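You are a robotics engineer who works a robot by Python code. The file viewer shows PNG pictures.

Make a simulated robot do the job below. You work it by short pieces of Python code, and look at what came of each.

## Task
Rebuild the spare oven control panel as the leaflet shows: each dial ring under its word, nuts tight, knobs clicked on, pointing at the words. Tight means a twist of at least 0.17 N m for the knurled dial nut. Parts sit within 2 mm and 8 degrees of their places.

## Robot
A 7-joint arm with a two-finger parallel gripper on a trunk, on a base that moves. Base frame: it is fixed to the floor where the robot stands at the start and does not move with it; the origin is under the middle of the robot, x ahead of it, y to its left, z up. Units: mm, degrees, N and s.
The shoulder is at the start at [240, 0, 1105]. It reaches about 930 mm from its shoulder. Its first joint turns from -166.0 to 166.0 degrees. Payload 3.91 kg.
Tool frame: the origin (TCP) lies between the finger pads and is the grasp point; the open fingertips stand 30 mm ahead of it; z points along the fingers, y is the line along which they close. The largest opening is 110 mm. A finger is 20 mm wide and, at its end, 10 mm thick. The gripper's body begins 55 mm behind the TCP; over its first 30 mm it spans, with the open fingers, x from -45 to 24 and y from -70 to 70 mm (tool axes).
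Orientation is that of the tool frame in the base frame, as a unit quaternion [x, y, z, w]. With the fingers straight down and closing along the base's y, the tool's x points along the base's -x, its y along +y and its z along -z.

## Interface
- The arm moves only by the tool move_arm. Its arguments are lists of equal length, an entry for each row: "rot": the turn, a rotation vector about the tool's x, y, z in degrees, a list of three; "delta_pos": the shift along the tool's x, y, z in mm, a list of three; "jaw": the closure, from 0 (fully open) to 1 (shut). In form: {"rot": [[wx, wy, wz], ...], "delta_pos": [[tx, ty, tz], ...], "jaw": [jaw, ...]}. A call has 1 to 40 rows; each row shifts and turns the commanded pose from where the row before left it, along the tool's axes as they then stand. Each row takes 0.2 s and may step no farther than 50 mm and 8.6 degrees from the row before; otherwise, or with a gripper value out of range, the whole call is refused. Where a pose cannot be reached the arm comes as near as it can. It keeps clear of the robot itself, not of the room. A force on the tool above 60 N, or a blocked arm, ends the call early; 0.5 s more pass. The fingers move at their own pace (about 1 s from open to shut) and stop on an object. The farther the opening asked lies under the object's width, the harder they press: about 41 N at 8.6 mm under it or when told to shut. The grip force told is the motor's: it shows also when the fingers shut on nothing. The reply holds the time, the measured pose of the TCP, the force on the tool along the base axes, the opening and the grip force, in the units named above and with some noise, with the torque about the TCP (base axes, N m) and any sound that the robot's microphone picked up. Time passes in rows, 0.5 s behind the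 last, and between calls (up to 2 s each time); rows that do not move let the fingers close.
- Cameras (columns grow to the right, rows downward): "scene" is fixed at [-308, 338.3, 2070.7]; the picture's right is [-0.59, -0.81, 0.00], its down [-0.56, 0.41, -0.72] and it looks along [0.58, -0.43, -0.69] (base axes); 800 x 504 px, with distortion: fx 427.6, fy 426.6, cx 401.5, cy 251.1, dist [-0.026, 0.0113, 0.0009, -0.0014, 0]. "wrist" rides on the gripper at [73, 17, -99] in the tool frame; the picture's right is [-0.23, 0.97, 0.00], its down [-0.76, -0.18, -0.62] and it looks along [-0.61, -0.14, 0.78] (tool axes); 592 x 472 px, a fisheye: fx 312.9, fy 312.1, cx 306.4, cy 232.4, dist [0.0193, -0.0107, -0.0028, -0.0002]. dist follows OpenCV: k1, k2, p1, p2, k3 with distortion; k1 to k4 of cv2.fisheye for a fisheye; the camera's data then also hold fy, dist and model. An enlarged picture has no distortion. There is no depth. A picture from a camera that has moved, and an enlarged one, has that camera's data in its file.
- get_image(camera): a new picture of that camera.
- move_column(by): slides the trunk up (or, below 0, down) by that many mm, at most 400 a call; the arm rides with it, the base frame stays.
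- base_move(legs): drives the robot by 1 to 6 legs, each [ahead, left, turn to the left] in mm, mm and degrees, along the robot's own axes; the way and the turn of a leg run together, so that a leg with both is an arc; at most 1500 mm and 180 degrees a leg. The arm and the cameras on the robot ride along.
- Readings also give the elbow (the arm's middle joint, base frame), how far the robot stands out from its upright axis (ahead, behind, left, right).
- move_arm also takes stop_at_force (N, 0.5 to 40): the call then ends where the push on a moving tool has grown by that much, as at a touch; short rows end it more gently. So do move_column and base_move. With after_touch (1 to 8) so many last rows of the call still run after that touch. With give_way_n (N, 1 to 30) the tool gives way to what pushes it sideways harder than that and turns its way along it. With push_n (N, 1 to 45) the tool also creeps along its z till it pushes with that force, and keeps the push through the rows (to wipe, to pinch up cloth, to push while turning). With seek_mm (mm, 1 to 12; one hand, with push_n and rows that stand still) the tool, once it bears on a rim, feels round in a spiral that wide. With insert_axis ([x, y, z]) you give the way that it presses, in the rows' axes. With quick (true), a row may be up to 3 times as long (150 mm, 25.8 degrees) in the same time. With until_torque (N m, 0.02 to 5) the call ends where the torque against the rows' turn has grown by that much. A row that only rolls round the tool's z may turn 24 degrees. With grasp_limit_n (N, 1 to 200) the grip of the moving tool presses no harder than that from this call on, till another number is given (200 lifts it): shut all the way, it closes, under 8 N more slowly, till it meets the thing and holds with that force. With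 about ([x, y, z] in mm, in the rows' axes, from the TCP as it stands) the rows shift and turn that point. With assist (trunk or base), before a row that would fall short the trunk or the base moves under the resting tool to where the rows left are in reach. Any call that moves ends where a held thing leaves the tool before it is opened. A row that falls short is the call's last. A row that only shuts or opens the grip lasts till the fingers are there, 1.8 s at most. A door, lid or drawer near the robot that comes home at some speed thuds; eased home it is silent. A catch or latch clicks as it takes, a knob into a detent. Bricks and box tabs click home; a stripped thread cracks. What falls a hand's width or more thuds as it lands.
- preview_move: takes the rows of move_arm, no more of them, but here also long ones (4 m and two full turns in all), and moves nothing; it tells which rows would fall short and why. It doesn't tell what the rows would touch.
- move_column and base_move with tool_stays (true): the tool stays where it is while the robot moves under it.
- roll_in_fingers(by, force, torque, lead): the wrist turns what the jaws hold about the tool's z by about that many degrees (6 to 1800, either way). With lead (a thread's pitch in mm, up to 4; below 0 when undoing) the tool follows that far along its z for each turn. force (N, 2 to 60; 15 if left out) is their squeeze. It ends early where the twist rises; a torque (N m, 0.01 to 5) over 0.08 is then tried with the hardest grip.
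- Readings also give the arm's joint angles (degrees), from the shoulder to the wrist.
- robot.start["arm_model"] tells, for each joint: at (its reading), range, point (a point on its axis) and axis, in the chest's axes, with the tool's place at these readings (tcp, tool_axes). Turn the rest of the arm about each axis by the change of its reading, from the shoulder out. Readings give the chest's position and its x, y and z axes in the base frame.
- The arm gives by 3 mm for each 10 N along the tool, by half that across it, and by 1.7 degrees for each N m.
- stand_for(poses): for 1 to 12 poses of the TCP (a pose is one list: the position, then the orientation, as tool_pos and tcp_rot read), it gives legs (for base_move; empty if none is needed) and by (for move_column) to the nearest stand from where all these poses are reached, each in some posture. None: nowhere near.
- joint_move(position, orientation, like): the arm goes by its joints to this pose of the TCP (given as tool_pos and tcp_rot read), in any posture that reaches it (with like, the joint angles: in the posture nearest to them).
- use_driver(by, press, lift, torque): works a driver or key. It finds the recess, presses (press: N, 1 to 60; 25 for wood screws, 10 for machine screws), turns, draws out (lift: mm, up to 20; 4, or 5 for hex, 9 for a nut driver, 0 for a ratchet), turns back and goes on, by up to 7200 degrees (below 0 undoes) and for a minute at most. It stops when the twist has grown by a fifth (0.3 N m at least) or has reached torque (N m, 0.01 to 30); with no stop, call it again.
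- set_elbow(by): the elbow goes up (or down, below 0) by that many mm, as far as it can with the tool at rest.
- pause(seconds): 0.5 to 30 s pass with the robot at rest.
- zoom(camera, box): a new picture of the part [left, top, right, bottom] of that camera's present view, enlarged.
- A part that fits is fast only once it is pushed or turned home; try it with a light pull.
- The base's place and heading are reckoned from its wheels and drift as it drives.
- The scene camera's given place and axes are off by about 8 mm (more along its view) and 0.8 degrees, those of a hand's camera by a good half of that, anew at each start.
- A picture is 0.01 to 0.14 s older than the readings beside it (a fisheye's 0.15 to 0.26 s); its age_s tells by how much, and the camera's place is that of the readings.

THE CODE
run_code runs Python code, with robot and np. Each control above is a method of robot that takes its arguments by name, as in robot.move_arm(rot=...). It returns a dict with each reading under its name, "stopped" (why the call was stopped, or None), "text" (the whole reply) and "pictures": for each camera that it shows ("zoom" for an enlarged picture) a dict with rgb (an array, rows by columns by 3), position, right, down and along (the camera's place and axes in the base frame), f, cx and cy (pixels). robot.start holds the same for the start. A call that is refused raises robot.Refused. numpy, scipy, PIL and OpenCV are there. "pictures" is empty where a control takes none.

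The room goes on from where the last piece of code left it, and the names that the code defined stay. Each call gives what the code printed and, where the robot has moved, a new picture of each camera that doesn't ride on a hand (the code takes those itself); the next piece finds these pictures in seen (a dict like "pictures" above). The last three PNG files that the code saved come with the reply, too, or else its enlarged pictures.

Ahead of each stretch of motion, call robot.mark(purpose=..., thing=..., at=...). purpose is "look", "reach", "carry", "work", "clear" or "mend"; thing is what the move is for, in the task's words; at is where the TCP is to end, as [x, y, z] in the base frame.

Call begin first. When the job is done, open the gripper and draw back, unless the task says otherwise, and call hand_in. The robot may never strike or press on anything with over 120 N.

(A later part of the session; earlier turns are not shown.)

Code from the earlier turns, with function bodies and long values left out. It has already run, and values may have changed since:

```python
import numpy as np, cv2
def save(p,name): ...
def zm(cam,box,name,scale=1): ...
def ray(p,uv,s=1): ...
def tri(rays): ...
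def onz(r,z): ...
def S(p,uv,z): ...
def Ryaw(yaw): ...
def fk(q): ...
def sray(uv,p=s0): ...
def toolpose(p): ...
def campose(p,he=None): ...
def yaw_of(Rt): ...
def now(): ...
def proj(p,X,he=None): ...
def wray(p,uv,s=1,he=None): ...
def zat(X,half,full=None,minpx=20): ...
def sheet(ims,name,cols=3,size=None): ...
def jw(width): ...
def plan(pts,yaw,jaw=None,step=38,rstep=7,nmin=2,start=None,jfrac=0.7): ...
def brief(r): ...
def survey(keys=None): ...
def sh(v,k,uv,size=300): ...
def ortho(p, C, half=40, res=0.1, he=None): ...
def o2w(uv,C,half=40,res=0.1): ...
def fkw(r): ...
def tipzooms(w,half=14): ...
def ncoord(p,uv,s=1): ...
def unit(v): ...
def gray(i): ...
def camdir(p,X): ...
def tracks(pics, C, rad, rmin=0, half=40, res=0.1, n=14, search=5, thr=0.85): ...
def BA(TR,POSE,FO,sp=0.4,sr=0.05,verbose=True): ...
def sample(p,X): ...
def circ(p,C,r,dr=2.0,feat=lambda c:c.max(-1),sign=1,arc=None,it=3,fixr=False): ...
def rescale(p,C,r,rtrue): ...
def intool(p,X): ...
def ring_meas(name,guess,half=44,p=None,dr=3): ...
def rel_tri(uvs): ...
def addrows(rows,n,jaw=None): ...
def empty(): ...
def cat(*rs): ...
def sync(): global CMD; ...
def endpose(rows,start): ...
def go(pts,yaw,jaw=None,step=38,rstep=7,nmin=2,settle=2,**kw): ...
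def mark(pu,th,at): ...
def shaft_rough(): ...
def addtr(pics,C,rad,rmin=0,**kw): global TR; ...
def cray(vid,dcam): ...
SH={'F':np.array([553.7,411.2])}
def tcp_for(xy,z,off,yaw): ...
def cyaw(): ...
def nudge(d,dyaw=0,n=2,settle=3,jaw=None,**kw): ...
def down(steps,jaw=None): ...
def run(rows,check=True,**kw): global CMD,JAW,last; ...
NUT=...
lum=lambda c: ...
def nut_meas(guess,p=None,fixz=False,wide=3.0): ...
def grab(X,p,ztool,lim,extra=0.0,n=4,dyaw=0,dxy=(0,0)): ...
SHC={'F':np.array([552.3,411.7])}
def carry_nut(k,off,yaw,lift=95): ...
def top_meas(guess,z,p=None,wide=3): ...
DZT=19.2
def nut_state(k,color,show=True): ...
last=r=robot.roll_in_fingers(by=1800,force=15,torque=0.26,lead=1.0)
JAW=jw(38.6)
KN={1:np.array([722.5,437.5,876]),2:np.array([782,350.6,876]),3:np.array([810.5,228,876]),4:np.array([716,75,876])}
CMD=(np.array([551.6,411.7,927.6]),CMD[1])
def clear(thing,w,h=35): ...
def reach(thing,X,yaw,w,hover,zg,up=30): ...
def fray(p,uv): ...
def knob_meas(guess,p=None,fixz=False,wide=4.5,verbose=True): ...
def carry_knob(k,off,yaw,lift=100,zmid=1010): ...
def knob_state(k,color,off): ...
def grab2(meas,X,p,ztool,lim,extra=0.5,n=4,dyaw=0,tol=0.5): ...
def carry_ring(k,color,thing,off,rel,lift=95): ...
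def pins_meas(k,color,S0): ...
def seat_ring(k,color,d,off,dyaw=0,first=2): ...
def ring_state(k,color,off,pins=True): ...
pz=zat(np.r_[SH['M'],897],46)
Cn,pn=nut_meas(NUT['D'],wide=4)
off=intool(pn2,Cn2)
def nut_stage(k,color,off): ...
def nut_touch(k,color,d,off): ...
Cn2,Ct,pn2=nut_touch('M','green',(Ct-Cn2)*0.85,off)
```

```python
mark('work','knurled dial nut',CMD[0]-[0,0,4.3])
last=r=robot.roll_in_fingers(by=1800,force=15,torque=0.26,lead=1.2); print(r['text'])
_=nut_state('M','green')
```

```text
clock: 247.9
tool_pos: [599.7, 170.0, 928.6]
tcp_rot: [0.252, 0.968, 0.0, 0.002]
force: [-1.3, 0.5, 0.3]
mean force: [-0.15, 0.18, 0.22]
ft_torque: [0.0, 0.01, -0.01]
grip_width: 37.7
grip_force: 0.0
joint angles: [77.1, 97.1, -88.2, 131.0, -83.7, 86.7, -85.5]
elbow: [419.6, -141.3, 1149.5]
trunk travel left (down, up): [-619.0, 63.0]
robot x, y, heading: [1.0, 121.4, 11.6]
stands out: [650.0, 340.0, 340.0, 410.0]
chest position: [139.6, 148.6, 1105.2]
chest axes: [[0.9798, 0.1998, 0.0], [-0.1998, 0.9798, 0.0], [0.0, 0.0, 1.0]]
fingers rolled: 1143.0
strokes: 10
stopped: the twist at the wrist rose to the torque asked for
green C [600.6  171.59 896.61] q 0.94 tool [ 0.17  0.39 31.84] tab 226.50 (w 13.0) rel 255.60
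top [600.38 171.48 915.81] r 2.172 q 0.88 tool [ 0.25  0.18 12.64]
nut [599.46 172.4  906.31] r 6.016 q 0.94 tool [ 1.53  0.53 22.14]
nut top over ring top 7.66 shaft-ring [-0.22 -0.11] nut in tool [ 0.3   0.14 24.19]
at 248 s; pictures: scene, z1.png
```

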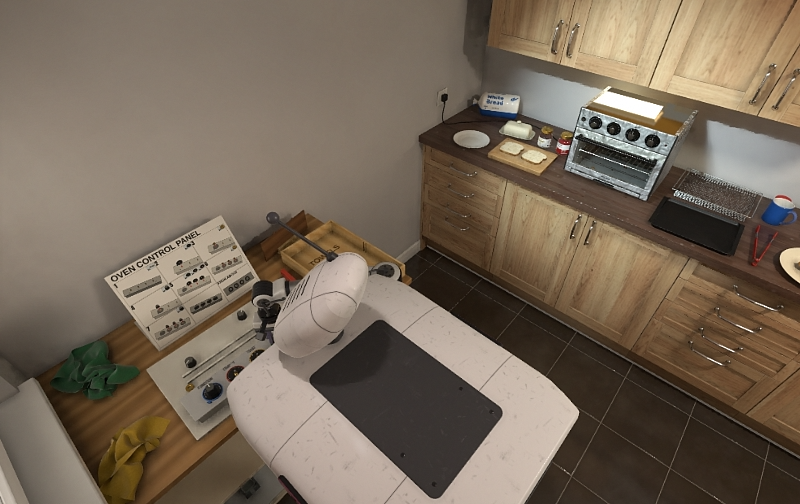

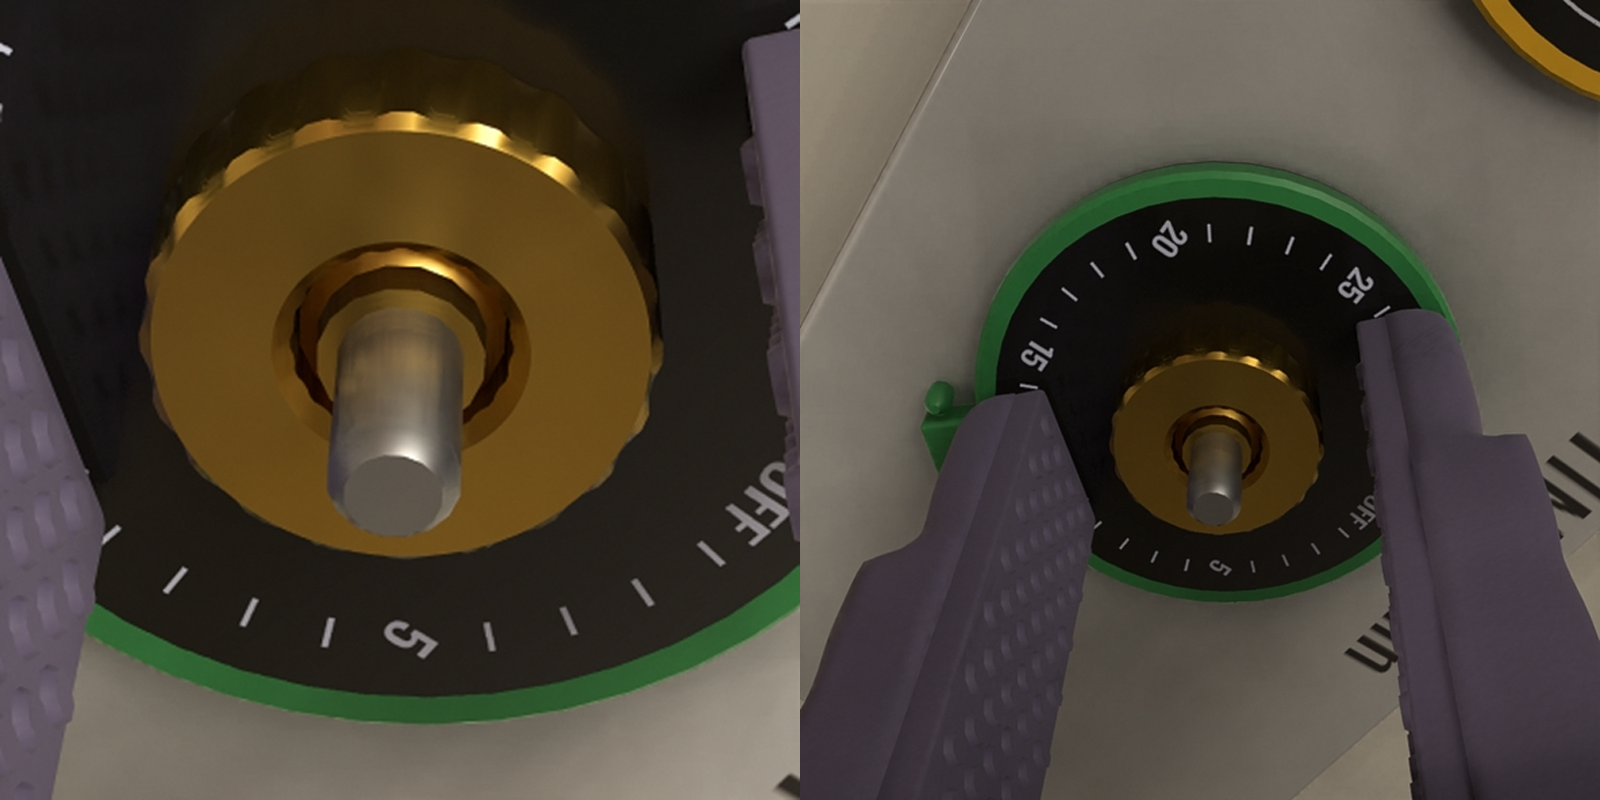

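```python
SROFF={'M':np.array([-0.18,-0.14])}
def after_roll(k):
    global CMD,JAW
    t,R,_=now(); CMD=(np.r_[CMD[0][:2],(t[2]+last['tool_pos'][2])/2],R); JAW=jw(last['grip_width']); SHC[k]=CMD[0][:2].copy(); print(CMD[0],cyaw(),np.degrees(R[:2,2]))
after_roll('M')
clear('knurled dial nut',42,33)
r=reach('knurled dial nut',NUT['C'],-12,42,42,23.3,up=20)
Cn,pn=nut_meas(NUT['C'],wide=4.5); save(now()[2],'w.png'); sheet([ortho(pn,Cn,20,0.05)],'z1.png')
```

```text
[599.79 170.18 928.53] -29.096073476049536 [ 0.15 -0.12]
stop: None | cam-tool [597.8  172.71 961.29] yaw -29.15 tilt [ 0.25 -0.05] | read [598.6, 171.3, 961.0] F [0.5, 0.1, 0.1] T [0.01, 0.02, -0.03] w 42.3 0.0 q [77.3, 99.3, -83.5, 130.6, -79.0, 88.9, -85.7]
    joints allow a turn about the tool's z of : [160.0, -80.0]
   clock 248.9 cmd [599.79 170.18 961.53] act-cmd [-1.98  2.52 -0.24]
stop: None | cam-tool [846.92 116.84 902.56] yaw -12.02 tilt [0.21 0.16] | read [848.3, 116.9, 902.0] F [0.3, -0.5, 0.2] T [0.01, 0.0, 0.0] w 42.3 0.1 q [54.1, 92.3, -92.6, 75.5, -87.1, 87.8, -135.2]
    mean force : [0.23, -0.02, -0.13]
    joints allow a turn about the tool's z of : [310.0, -30.0]
   clock 252.0 cmd [846.5 117.3 901.6] act-cmd [ 0.42 -0.46  0.96]
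nut [846.13 117.07 860.06] r 6.187 q 0.99 tool [ 0.95 -0.08 42.5 ]
at 252 s; pictures: scene, w.png, z1.png
```

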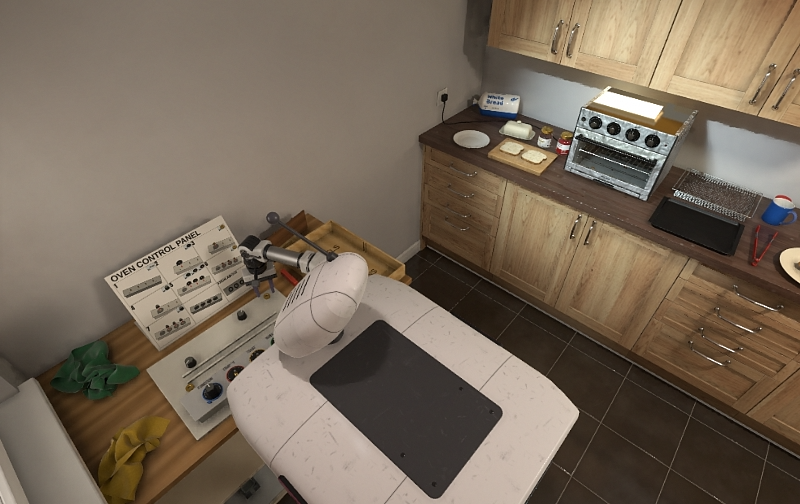

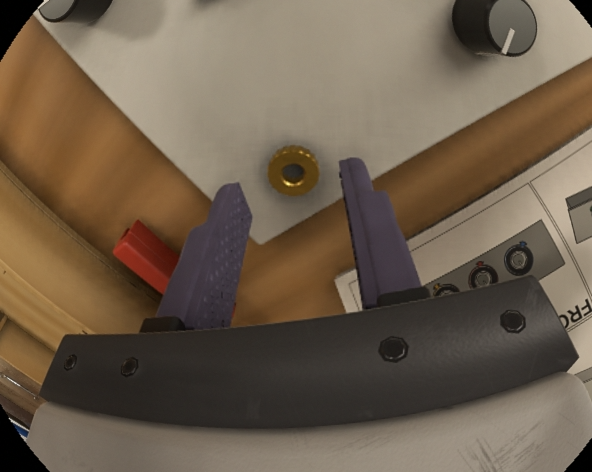

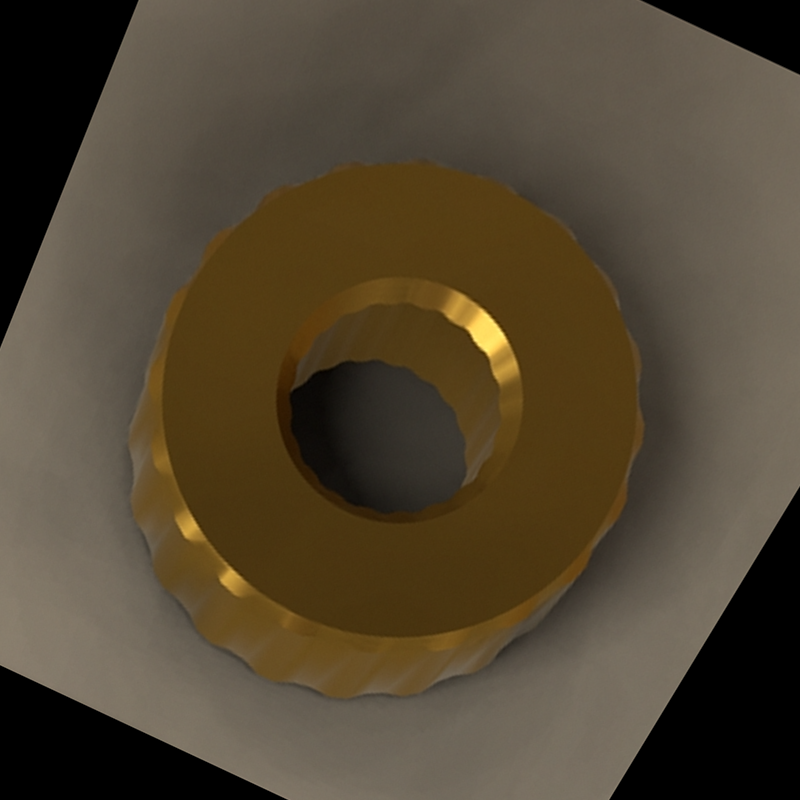

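```python
zm('wrist',[440,205,570,305],'z0.png',1.5)
Ck3,a3,_=knob_meas(KN[3])
Cn2,pn2=grab2(lambda g:nut_meas(g),Cn,pn,23.5,20,extra=0.2,n=5,tol=0.8)
off=intool(pn2,Cn2); assert 23<last['grip_width']<25.5 and np.abs(off-[0,0,23.5]).max()<2
r=carry_nut('O',off,-12,lift=90)
Cn2,Ct,pn2=nut_stage('O','yellow',off)
```

```text
2.77 times; it has an f, cx and cy of its own
knob [809.82 227.94 876.06] r 11.726 q 1.00 tool [ 59.5  100.85  26.67] pointer -39.08 rel -27.06
stop: None | cam-tool [845.   117.92 883.  ] yaw -11.89 tilt [0.27 0.23] | read [845.6, 118.1, 883.8] F [0.3, -0.7, -0.3] T [0.0, -0.02, -0.01] w 42.3 0.1 q [54.3, 90.9, -93.7, 76.1, -88.2, 86.4, -134.8]
    mean force : [0.33, 0.54, -0.17]
    joints allow a turn about the tool's z of : [310.0, -30.0]
   clock 253.5 cmd [845.56 117.42 882.4 ] act-cmd [-0.56  0.5   0.6 ]
nut [846.41 117.25 859.25] r 6.152 q 0.99 tool [-1.43 -0.48 23.75]
stop: None | cam-tool [846.74 117.57 882.47] yaw -11.99 tilt [0.21 0.15] | read [846.7, 118.2, 882.3] F [0.4, 0.8, 0.1] T [0.02, 0.0, -0.01] w 23.4 19.7 q [54.2, 90.9, -93.7, 75.8, -88.2, 86.4, -135.0]
    mean force : [-0.01, 0.05, -0.17]
    joints allow a turn about the tool's z of : [310.0, -30.0]
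   clock 255.6 cmd [846.85 116.65 882.15] act-cmd [-0.11  0.93  0.31]
nut [847.31 117.54 858.85] r 6.159 q 1.00 tool [-0.49 -0.   23.62]
stop: None | cam-tool [582.14 251.07 941.22] yaw -11.99 tilt [0.03 0.21] | read [583.9, 250.4, 940.8] F [0.6, -0.4, -0.3] T [-0.01, 0.02, 0.01] w 23.4 19.4 q [65.0, 98.3, -86.4, 132.1, -81.6, 86.9, -89.4]
    mean force : [0.13, -0.34, -0.35]
    joints allow a turn about the tool's z of : [260.0, -80.0]
   clock 260.5 cmd [583.22 250.   939.62] act-cmd [-1.09  1.07  1.61]
nut [582.72 251.01 917.45] r 6.156 q 0.99 tool [-0.59 -0.03 23.78]
yellow C [582.84 251.12 896.76] q 0.88 tool [-0.69  0.03 44.46] tab 203.50 (w 24.2) rel 215.49
top [582.33 252.09 915.96] r 2.219 q 1.00 tool [ 0.02  0.94 25.27]
shaft-ring [-0.51  0.96 19.2 ] shaft-nut [-0.39  1.08 -1.49] nut over ring 20.685935281814068
at 261 s; pictures: scene, z0.png, z1.png
```

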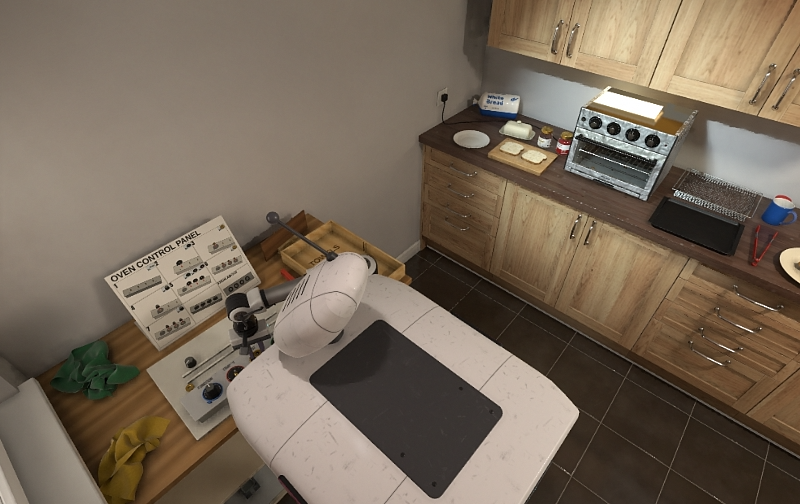

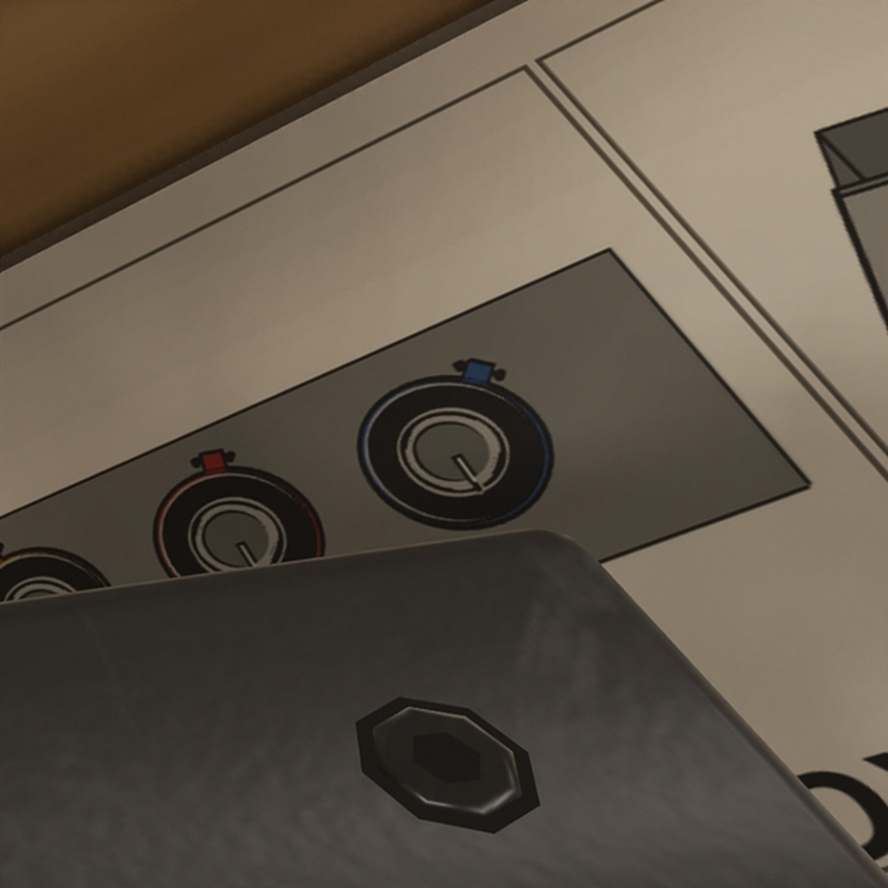

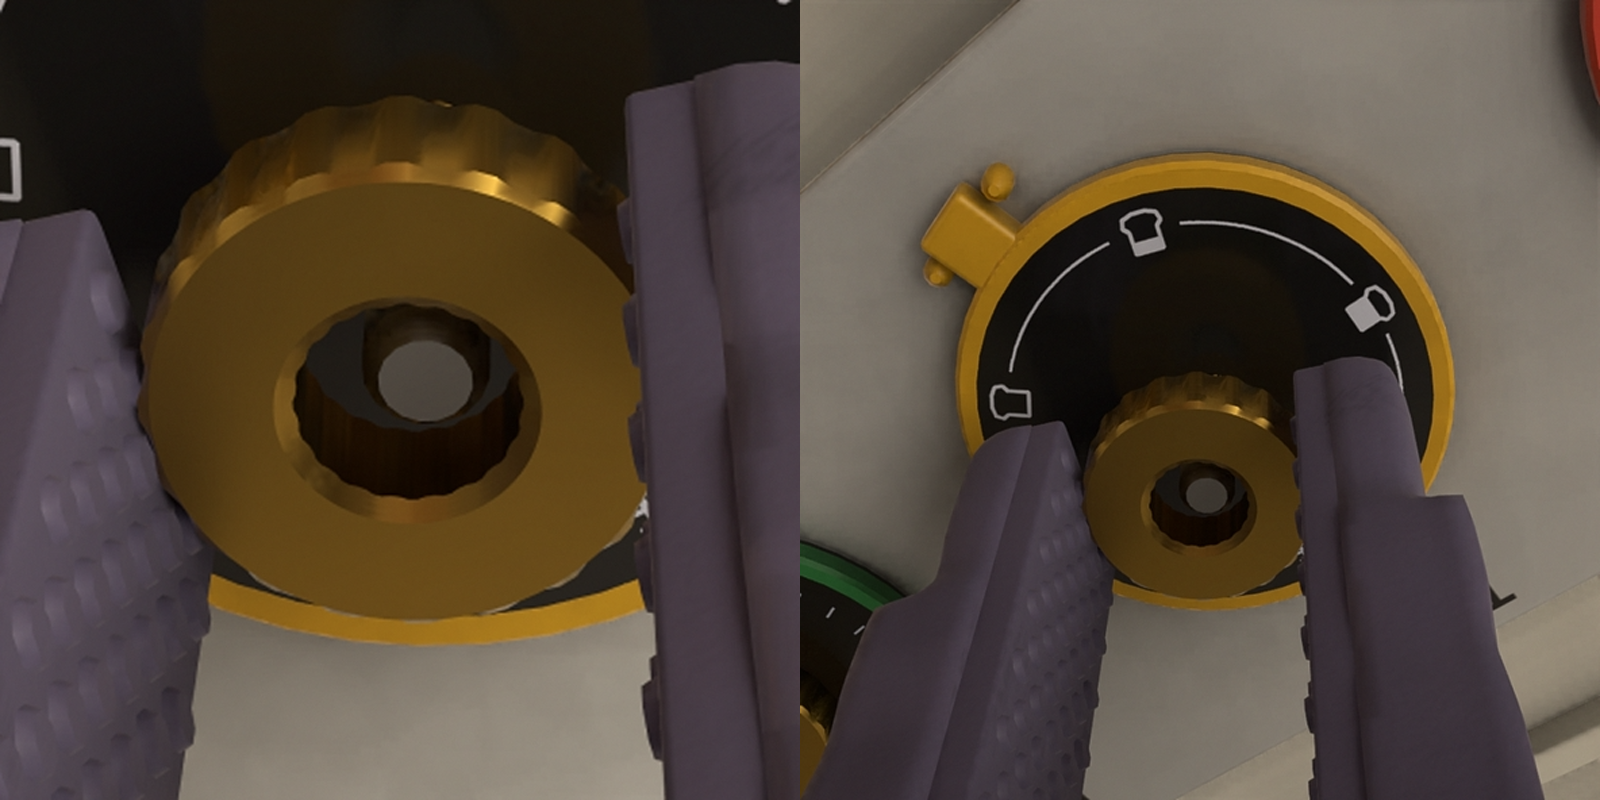

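```python
def nut_touch(k,color,d,off,n=4):
    r1=plan([CMD[0]+[d[0],d[1],-1.2]],cyaw(),nmin=2,start=CMD)
    run(cat(r1,down([0.9]*n+[0.6]*10)),stop_at_force=3)
    return nut_stage(k,color,off)
Cn2,Ct,pn2=nut_touch('O','yellow',[-0.1,0.85],off,6)
```

```text
stop: stopped in row 11: the force on the tool changed by as much as was asked; the commanded pose now lies on the row's line, as far along as the tool got | cam-tool [582.54 250.77 931.97] yaw -11.92 tilt [0.13 0.16] | read [583.6, 251.0, 931.0] F [-0.3, -0.4, 0.5] T [0.01, 0.02, 0.02] w 23.4 19.7 q [64.8, 97.8, -87.7, 132.2, -82.9, 86.2, -89.2]
    joints allow a turn about the tool's z of : [260.0, -80.0]
    stopped in row 11 : the force on the tool changed by as much as was asked; the commanded pose now lies on the row's line, as far along as the tool got
   clock 263.3 cmd [583.12 250.85 931.46] act-cmd [-0.58 -0.08  0.51]
nut [583.27 250.61 907.65] r 6.126 q 0.97 tool [-0.7  -0.08 24.32]
yellow C [583.28 250.   896.45] q 0.94 tool [-0.82 -0.72 35.52] tab 203.50 (w 24.0) rel 215.42
top [582.82 250.92 915.65] r 2.239 q 0.88 tool [-0.21  0.15 16.32]
shaft-ring [-0.46  0.92 19.2 ] shaft-nut [-0.45  0.3   8.  ] nut over ring 11.20087985447151
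at 263 s; pictures: scene, z1.png
```

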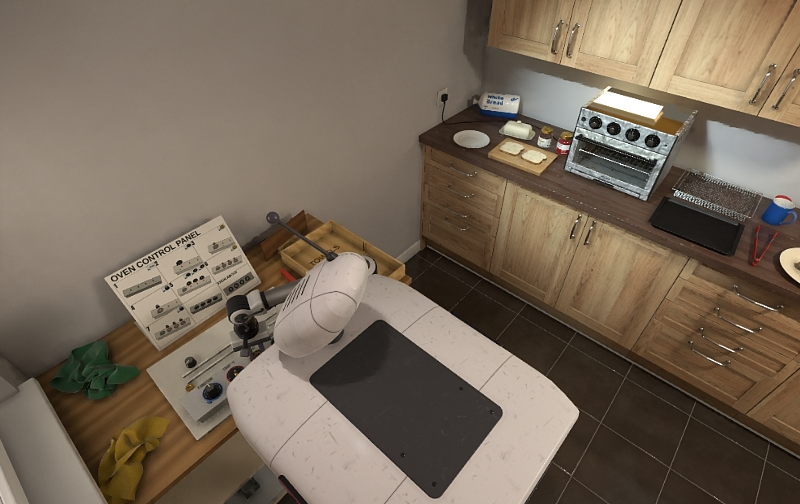

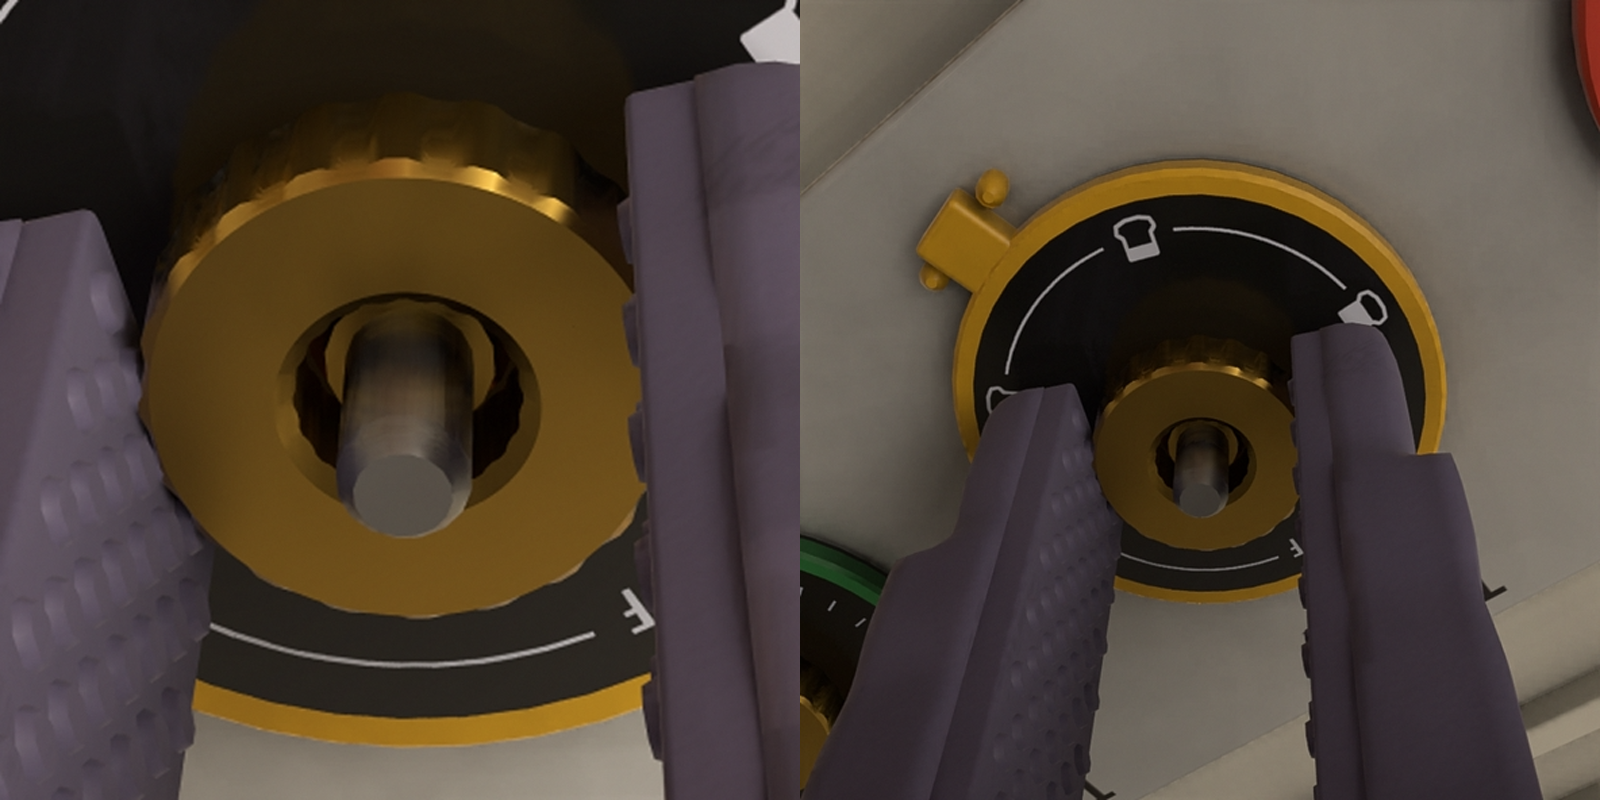

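```python
mark('work','knurled dial nut',CMD[0]-[0,0,4.3])
last=r=robot.roll_in_fingers(by=1800,force=15,torque=0.26,lead=1.2); print(r['text'])
Cr6,Ct,Cn3,_=nut_state('O','yellow')
```

```text
clock: 320.2
tool_pos: [583.8, 250.7, 926.3]
tcp_rot: [0.66, 0.751, 0.004, -0.002]
force: [0.5, 0.7, -0.2]
mean force: [0.12, 0.2, -0.06]
ft_torque: [-0.01, -0.01, -0.03]
grip_width: 37.3
grip_force: 0.1
joint angles: [64.9, 99.0, -89.4, 132.2, -83.1, 84.0, -18.8]
elbow: [478.9, -99.3, 1162.5]
trunk travel left (down, up): [-621.0, 61.0]
robot x, y, heading: [1.0, 121.4, 11.6]
stands out: [653.0, 340.0, 340.0, 374.0]
chest position: [139.3, 148.8, 1106.1]
chest axes: [[0.9798, 0.1998, 0.0], [-0.1998, 0.9798, 0.0], [0.0, 0.0, 1.0]]
fingers rolled: 1143.0
strokes: 9
stopped: the twist at the wrist rose to the torque asked for
yellow C [584.53 249.27 896.54] q 0.97 tool [-0.92  0.14 30.98] tab 84.40 (w 49.4) rel 166.98
top [584.35 250.14 915.74] r 2.229 q 0.85 tool [ 0.09  0.18 11.78]
nut [584.53 251.47 906.24] r 6.033 q 0.87 tool [ 1.33  0.48 21.29]
nut top over ring top 7.56 shaft-ring [-0.18  0.87] nut in tool [ 0.03  0.06 23.43]
at 320 s; pictures: scene, z1.png
```

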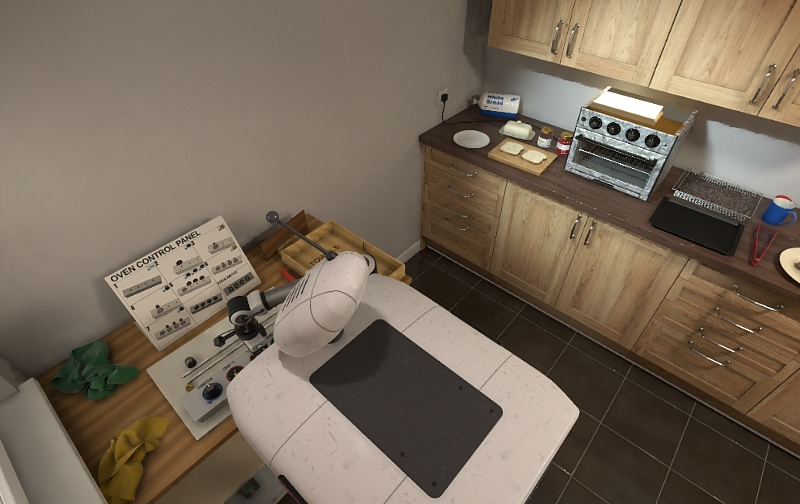

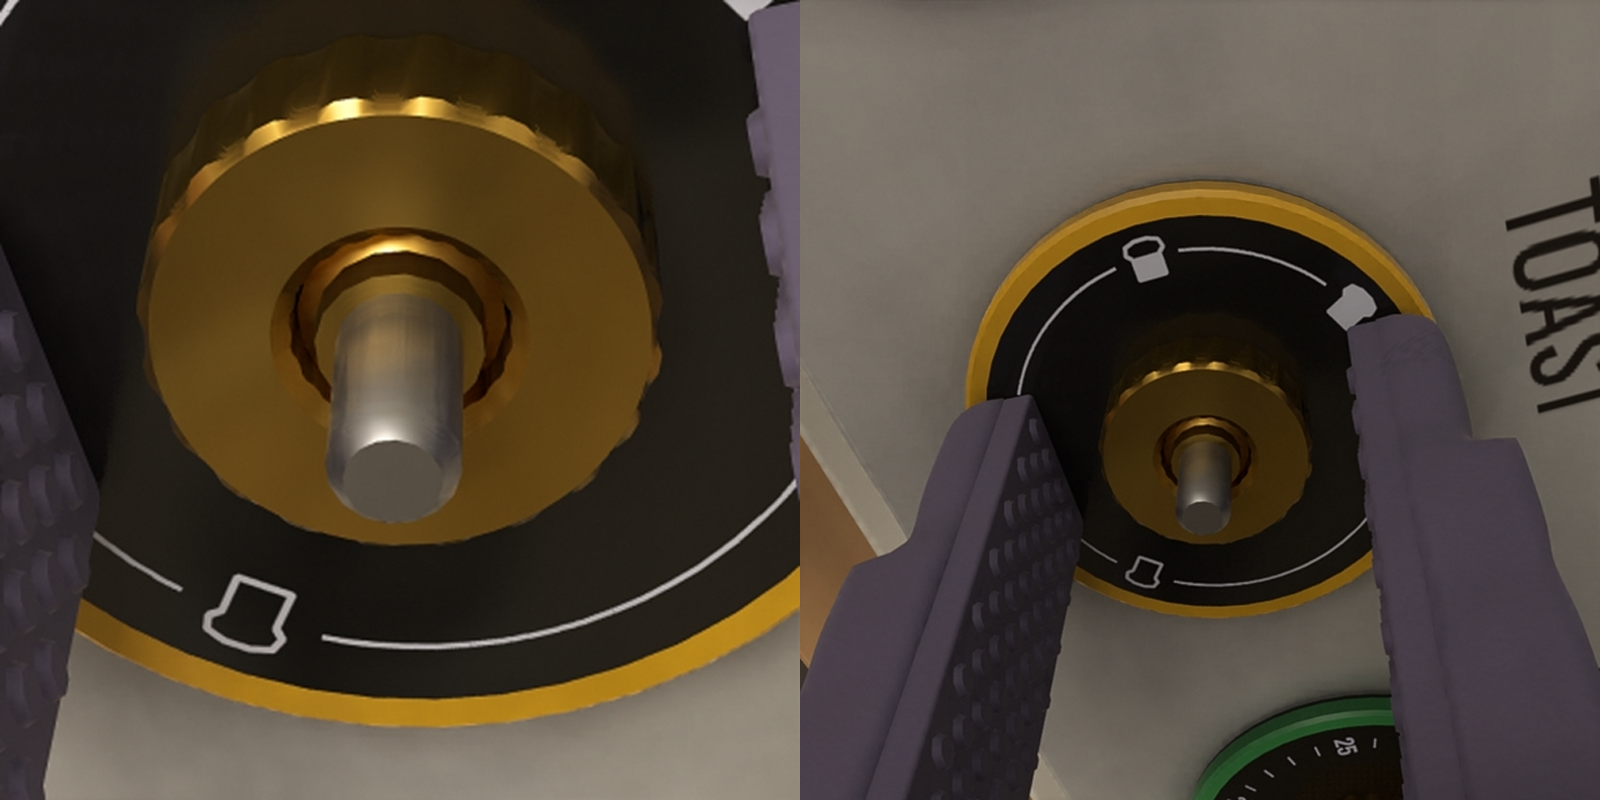

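```python
SROFF['O']=np.array([-0.2,0.8])
after_roll('O')
clear('knurled dial nut',42,35)
r=reach('knurled dial nut',NUT['B'],11,42,44,23.3,up=35)
Cn,pn=nut_meas(NUT['B'],wide=4.5); save(now()[2],'w.png'); sheet([ortho(zat(Cn,35),Cn,35,0.1)],'z1.png')
```

```text
[583.12 250.85 926.91] -82.58183477280859 [0.27 0.42]
stop: None | cam-tool [582.34 249.9  962.87] yaw -82.62 tilt [-0.05  0.1 ] | read [581.8, 250.3, 962.2] F [0.1, -0.4, -0.1] T [0.01, 0.0, -0.02] w 42.5 0.0 q [65.3, 101.4, -84.3, 131.5, -77.7, 86.6, -19.5]
    joints allow a turn about the tool's z of : [190.0, -150.0]
   clock 321.0 cmd [583.12 250.85 961.91] act-cmd [-0.79 -0.95  0.96]
stop: None | cam-tool [636.21 465.51 904.92] yaw 10.80 tilt [-0.05  0.36] | read [637.3, 465.6, 904.3] F [0.4, -0.2, 0.7] T [0.02, -0.01, -0.03] w 42.5 0.1 q [27.1, 93.0, -91.9, 104.3, -87.5, 87.1, -102.2]
    mean force : [0.04, -0.02, -0.11]
    joints allow a turn about the tool's z of : [270.0, -70.0]
   clock 325.5 cmd [634.8 466.8 903.6] act-cmd [ 1.41 -1.29  1.32]
nut [634.35 466.78 859.67] r 6.168 q 1.00 tool [ 1.6   1.31 45.26]
at 326 s; pictures: scene, w.png, z1.png
```

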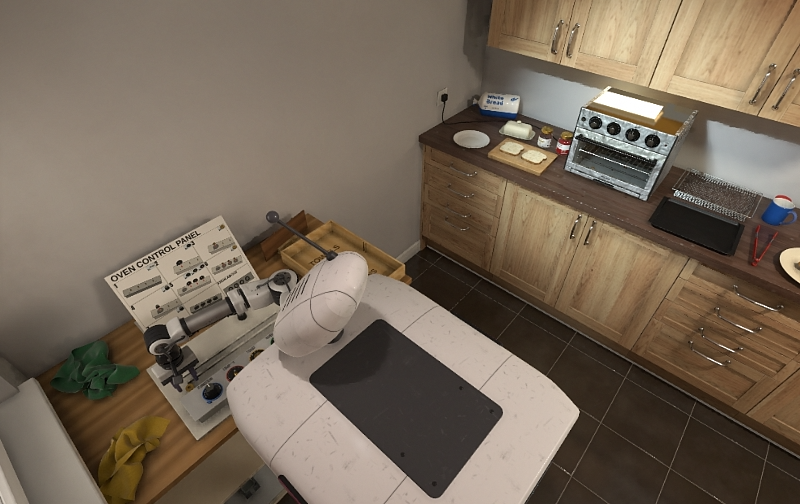

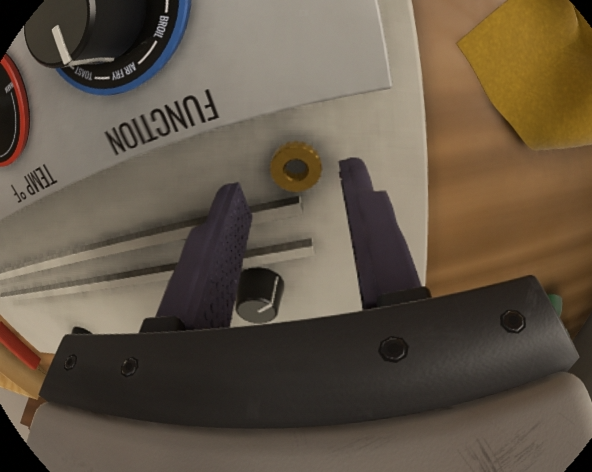

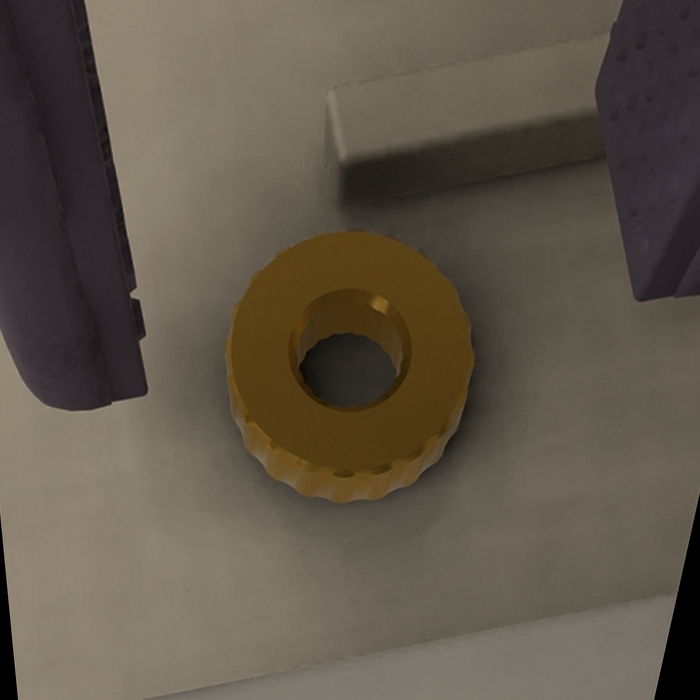

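```python
Cn2,pn2=grab2(lambda g:nut_meas(g),Cn+[0.5,-0.3,0],pn,23.5,20,extra=0.0,n=5,tol=0.8)
off=intool(pn2,Cn2); assert 23<last['grip_width']<25.5 and np.abs(off-[0,0,23.5]).max()<2 and abs(last['ft_torque'][2])<0.2
r=carry_nut('T',off,11,lift=135)
Cn2,Ct,pn2=nut_stage('T','red',off)
```

```text
stop: None | cam-tool [634.5  465.3  881.29] yaw 10.80 tilt [0.   0.24] | read [635.5, 466.8, 882.8] F [-0.6, -1.8, 2.0] T [-0.06, 0.03, -0.05] w 42.5 0.3 q [26.8, 91.5, -94.0, 104.3, -89.5, 85.5, -101.9]
    mean force : [-0.31, -0.19, 1.58]
    joints allow a turn about the tool's z of : [270.0, -70.0]
   clock 327.0 cmd [633.48 467.48 881.84] act-cmd [ 1.02 -2.18 -0.55]
nut [634.36 466.6  857.99] r 6.176 q 1.00 tool [-0.09  1.21 23.31]
stop: None | cam-tool [635.31 467.39 882.01] yaw 10.79 tilt [0.01 0.01] | read [635.0, 466.5, 882.1] F [1.2, 0.0, 2.7] T [-0.03, 0.03, -0.01] w 23.6 18.4 q [26.6, 91.6, -94.1, 104.1, -89.5, 85.7, -101.7]
    mean force : [-0.28, -0.7, 2.47]
    joints allow a turn about the tool's z of : [270.0, -70.0]
   clock 328.4 cmd [633.48 467.48 881.84] act-cmd [ 1.83 -0.09  0.17]
nut [635.32 467.29 858.87] r 6.185 q 1.00 tool [ 0.01 -0.11 23.14]
stop: None | cam-tool [567.16 331.63 940.01] yaw 10.67 tilt [-0.07 -0.04] | read [566.4, 331.6, 939.1] F [0.3, 0.0, -0.1] T [-0.01, -0.03, -0.01] w 23.6 18.8 q [50.4, 94.4, -85.6, 129.6, -83.8, 90.6, -99.8]
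    mean force : [0.13, -0.07, -0.59]
    joints allow a turn about the tool's z of : [280.0, -70.0]
   clock 332.5 cmd [567.29 330.91 939.14] act-cmd [-0.13  0.72  0.87]
nut [566.96 331.61 917.23] r 6.185 q 0.99 tool [ 0.18  0.02 22.78]
red C [567.08 331.9  897.58] q 0.98 tool [-0.02  0.3  42.43] tab 174.40 (w 18.2) rel 163.73
top [567.18 331.29 916.78] r 2.232 q 1.00 tool [ 0.02 -0.33 23.23]
shaft-ring [ 0.1  -0.62 19.2 ] shaft-nut [ 0.22 -0.32 -0.45] nut over ring 19.647292623026487
at 333 s; pictures: scene, z1.png
```

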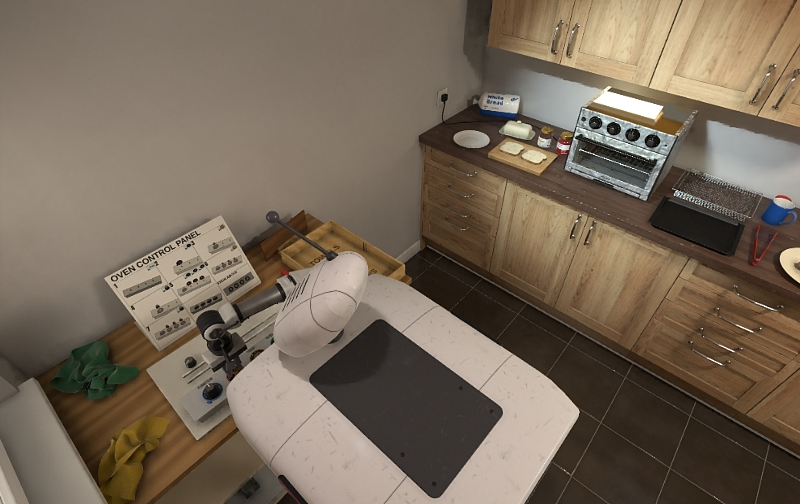

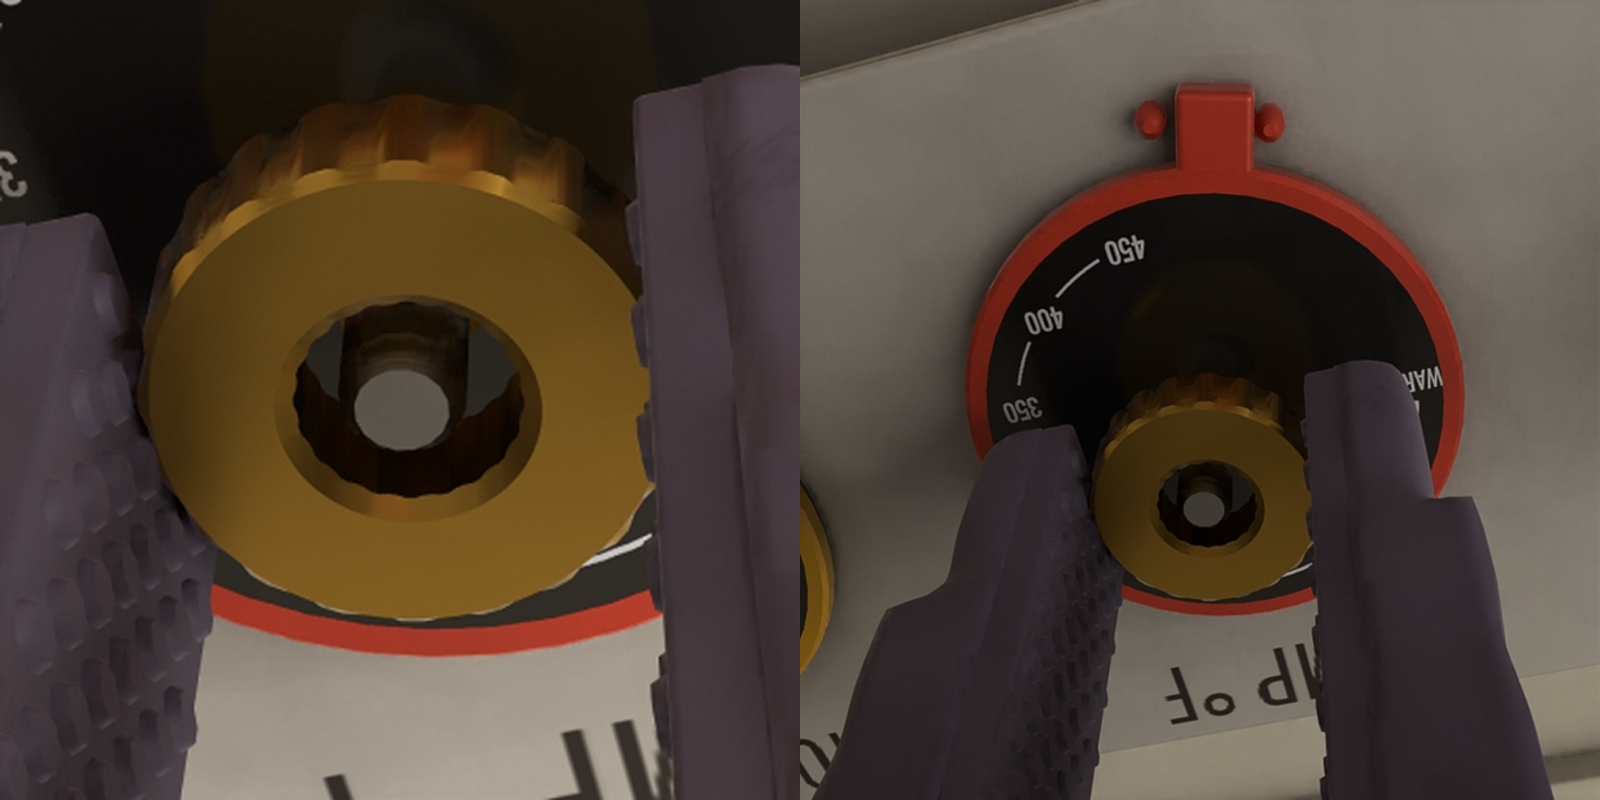

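```python
Cn2,Ct,pn2=nut_touch('T','red',[0.1,-0.3],off,5)
```

```text
stop: stopped in row 14: the force on the tool changed by as much as was asked; the commanded pose now lies on the row's line, as far along as the tool got | cam-tool [567.24 329.22 931.14] yaw 10.75 tilt [ 0.03 -0.  ] | read [566.6, 329.9, 932.0] F [-0.6, 0.3, -0.8] T [0.04, -0.01, 0.0] w 23.6 17.7 q [50.5, 93.9, -86.7, 129.7, -84.9, 90.0, -99.9]
    joints allow a turn about the tool's z of : [280.0, -70.0]
    stopped in row 14 : the force on the tool changed by as much as was asked; the commanded pose now lies on the row's line, as far along as the tool got
   clock 335.8 cmd [567.39 330.61 931.58] act-cmd [-0.15 -1.4  -0.44]
nut [567.32 329.22 907.93] r 6.161 q 0.97 tool [-0.06 -0.01 23.21]
red C [566.69 329.98 896.7 ] q 0.98 tool [ 0.42  0.86 34.44] tab 174.65 (w 18.1) rel 163.90
top [566.67 329.33 915.9 ] r 2.188 q 0.98 tool [ 0.54  0.22 15.24]
shaft-ring [-0.02 -0.65 19.2 ] shaft-nut [-0.64  0.11  7.97] nut over ring 11.230118215301331
at 336 s; pictures: scene, z1.png
```

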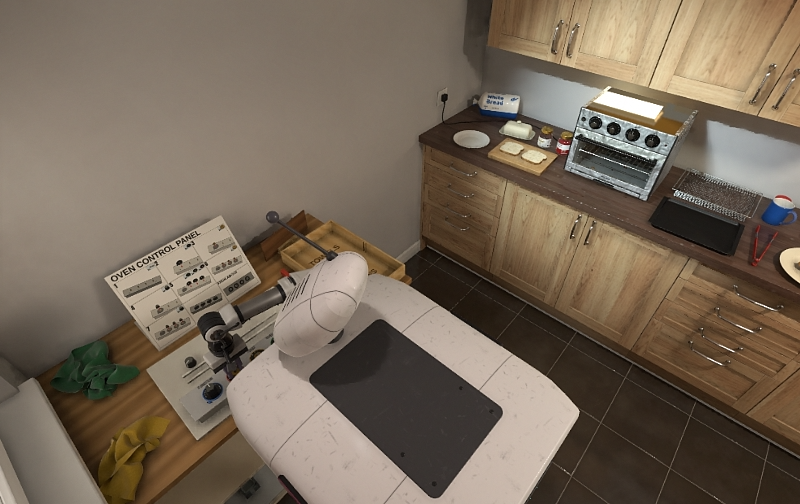

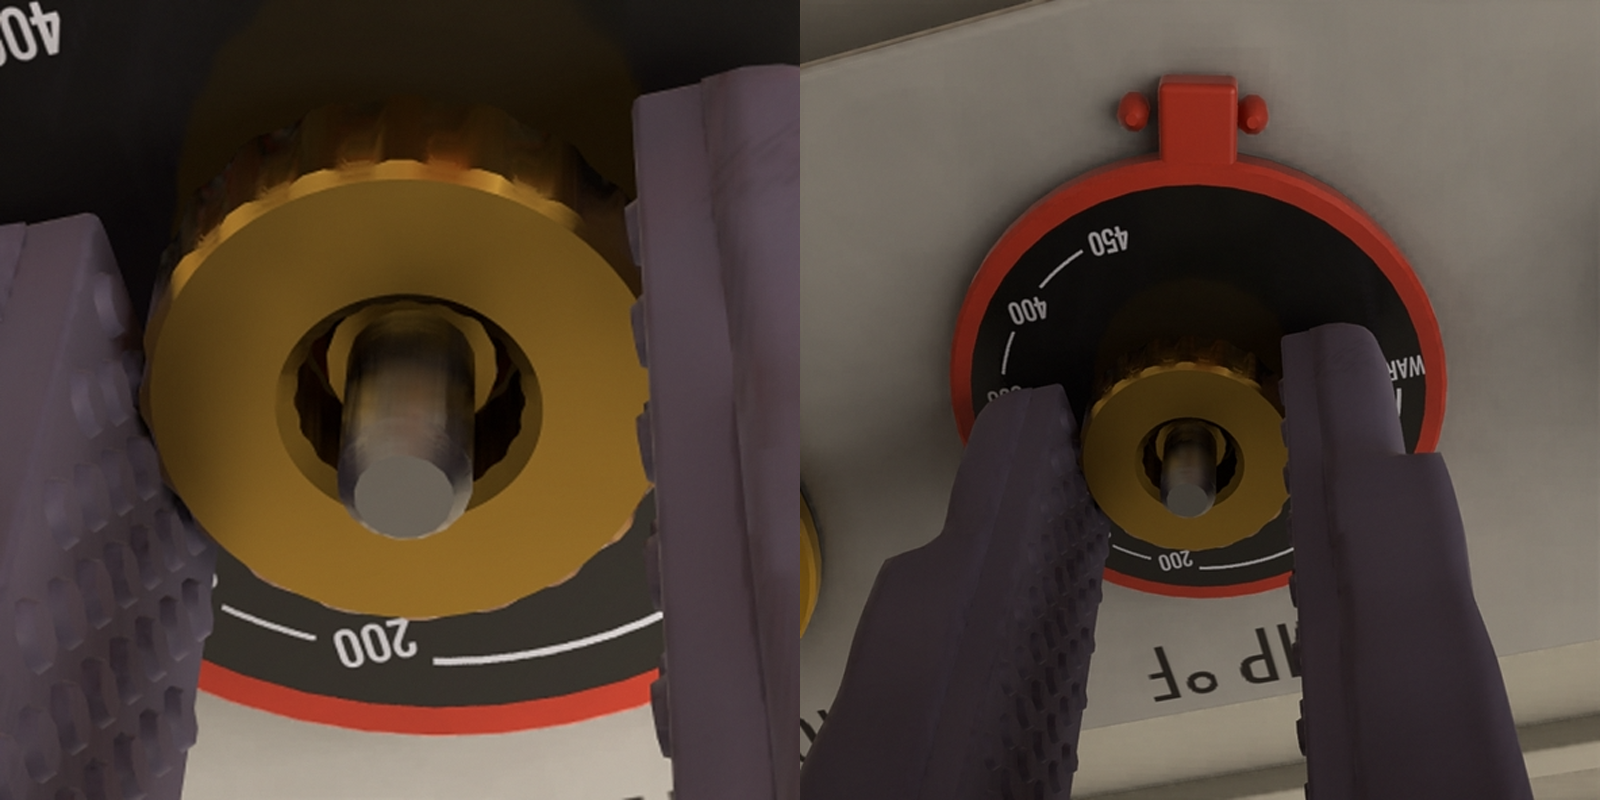

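```python
mark('work','knurled dial nut',CMD[0]-[0,0,2.8])
last=r=robot.roll_in_fingers(by=1800,force=15,torque=0.26,lead=0.8); print(r['text'])
Cr6,Ct,Cn3,_=nut_state('T','red')
```

```text
clock: 383.7
tool_pos: [567.6, 330.6, 926.0]
tcp_rot: [0.948, -0.317, 0.001, -0.003]
force: [-0.1, 0.5, 0.9]
mean force: [0.02, 0.38, -0.07]
ft_torque: [0.0, 0.03, 0.01]
grip_width: 38.4
grip_force: 0.0
joint angles: [49.0, 119.4, -100.0, 130.0, -72.2, 64.1, 123.0]
elbow: [509.2, 1.7, 1278.8]
trunk travel left (down, up): [-621.0, 61.0]
robot x, y, heading: [1.0, 121.4, 11.6]
stands out: [654.0, 340.0, 340.0, 340.0]
chest position: [139.3, 148.8, 1105.9]
chest axes: [[0.9798, 0.1998, 0.0], [-0.1998, 0.9798, 0.0], [0.0, 0.0, 1.0]]
fingers rolled: 1123.0
strokes: 8
stopped: the twist at the wrist rose to the torque asked for
red C [567.36 331.69 896.41] q 0.98 tool [-0.61 -0.39 30.6 ] tab 170.75 (w 8.9) rel 27.85
top [567.72 330.59 915.61] r 2.212 q 1.00 tool [ 0.34  0.13 11.39]
nut [568.49 329.56 906.11] r 5.984 q 0.97 tool [ 1.58  0.55 20.89]
nut top over ring top 7.69 shaft-ring [ 0.36 -1.1 ] nut in tool [ 0.36  0.16 22.9 ]
at 384 s; pictures: scene, z1.png
```

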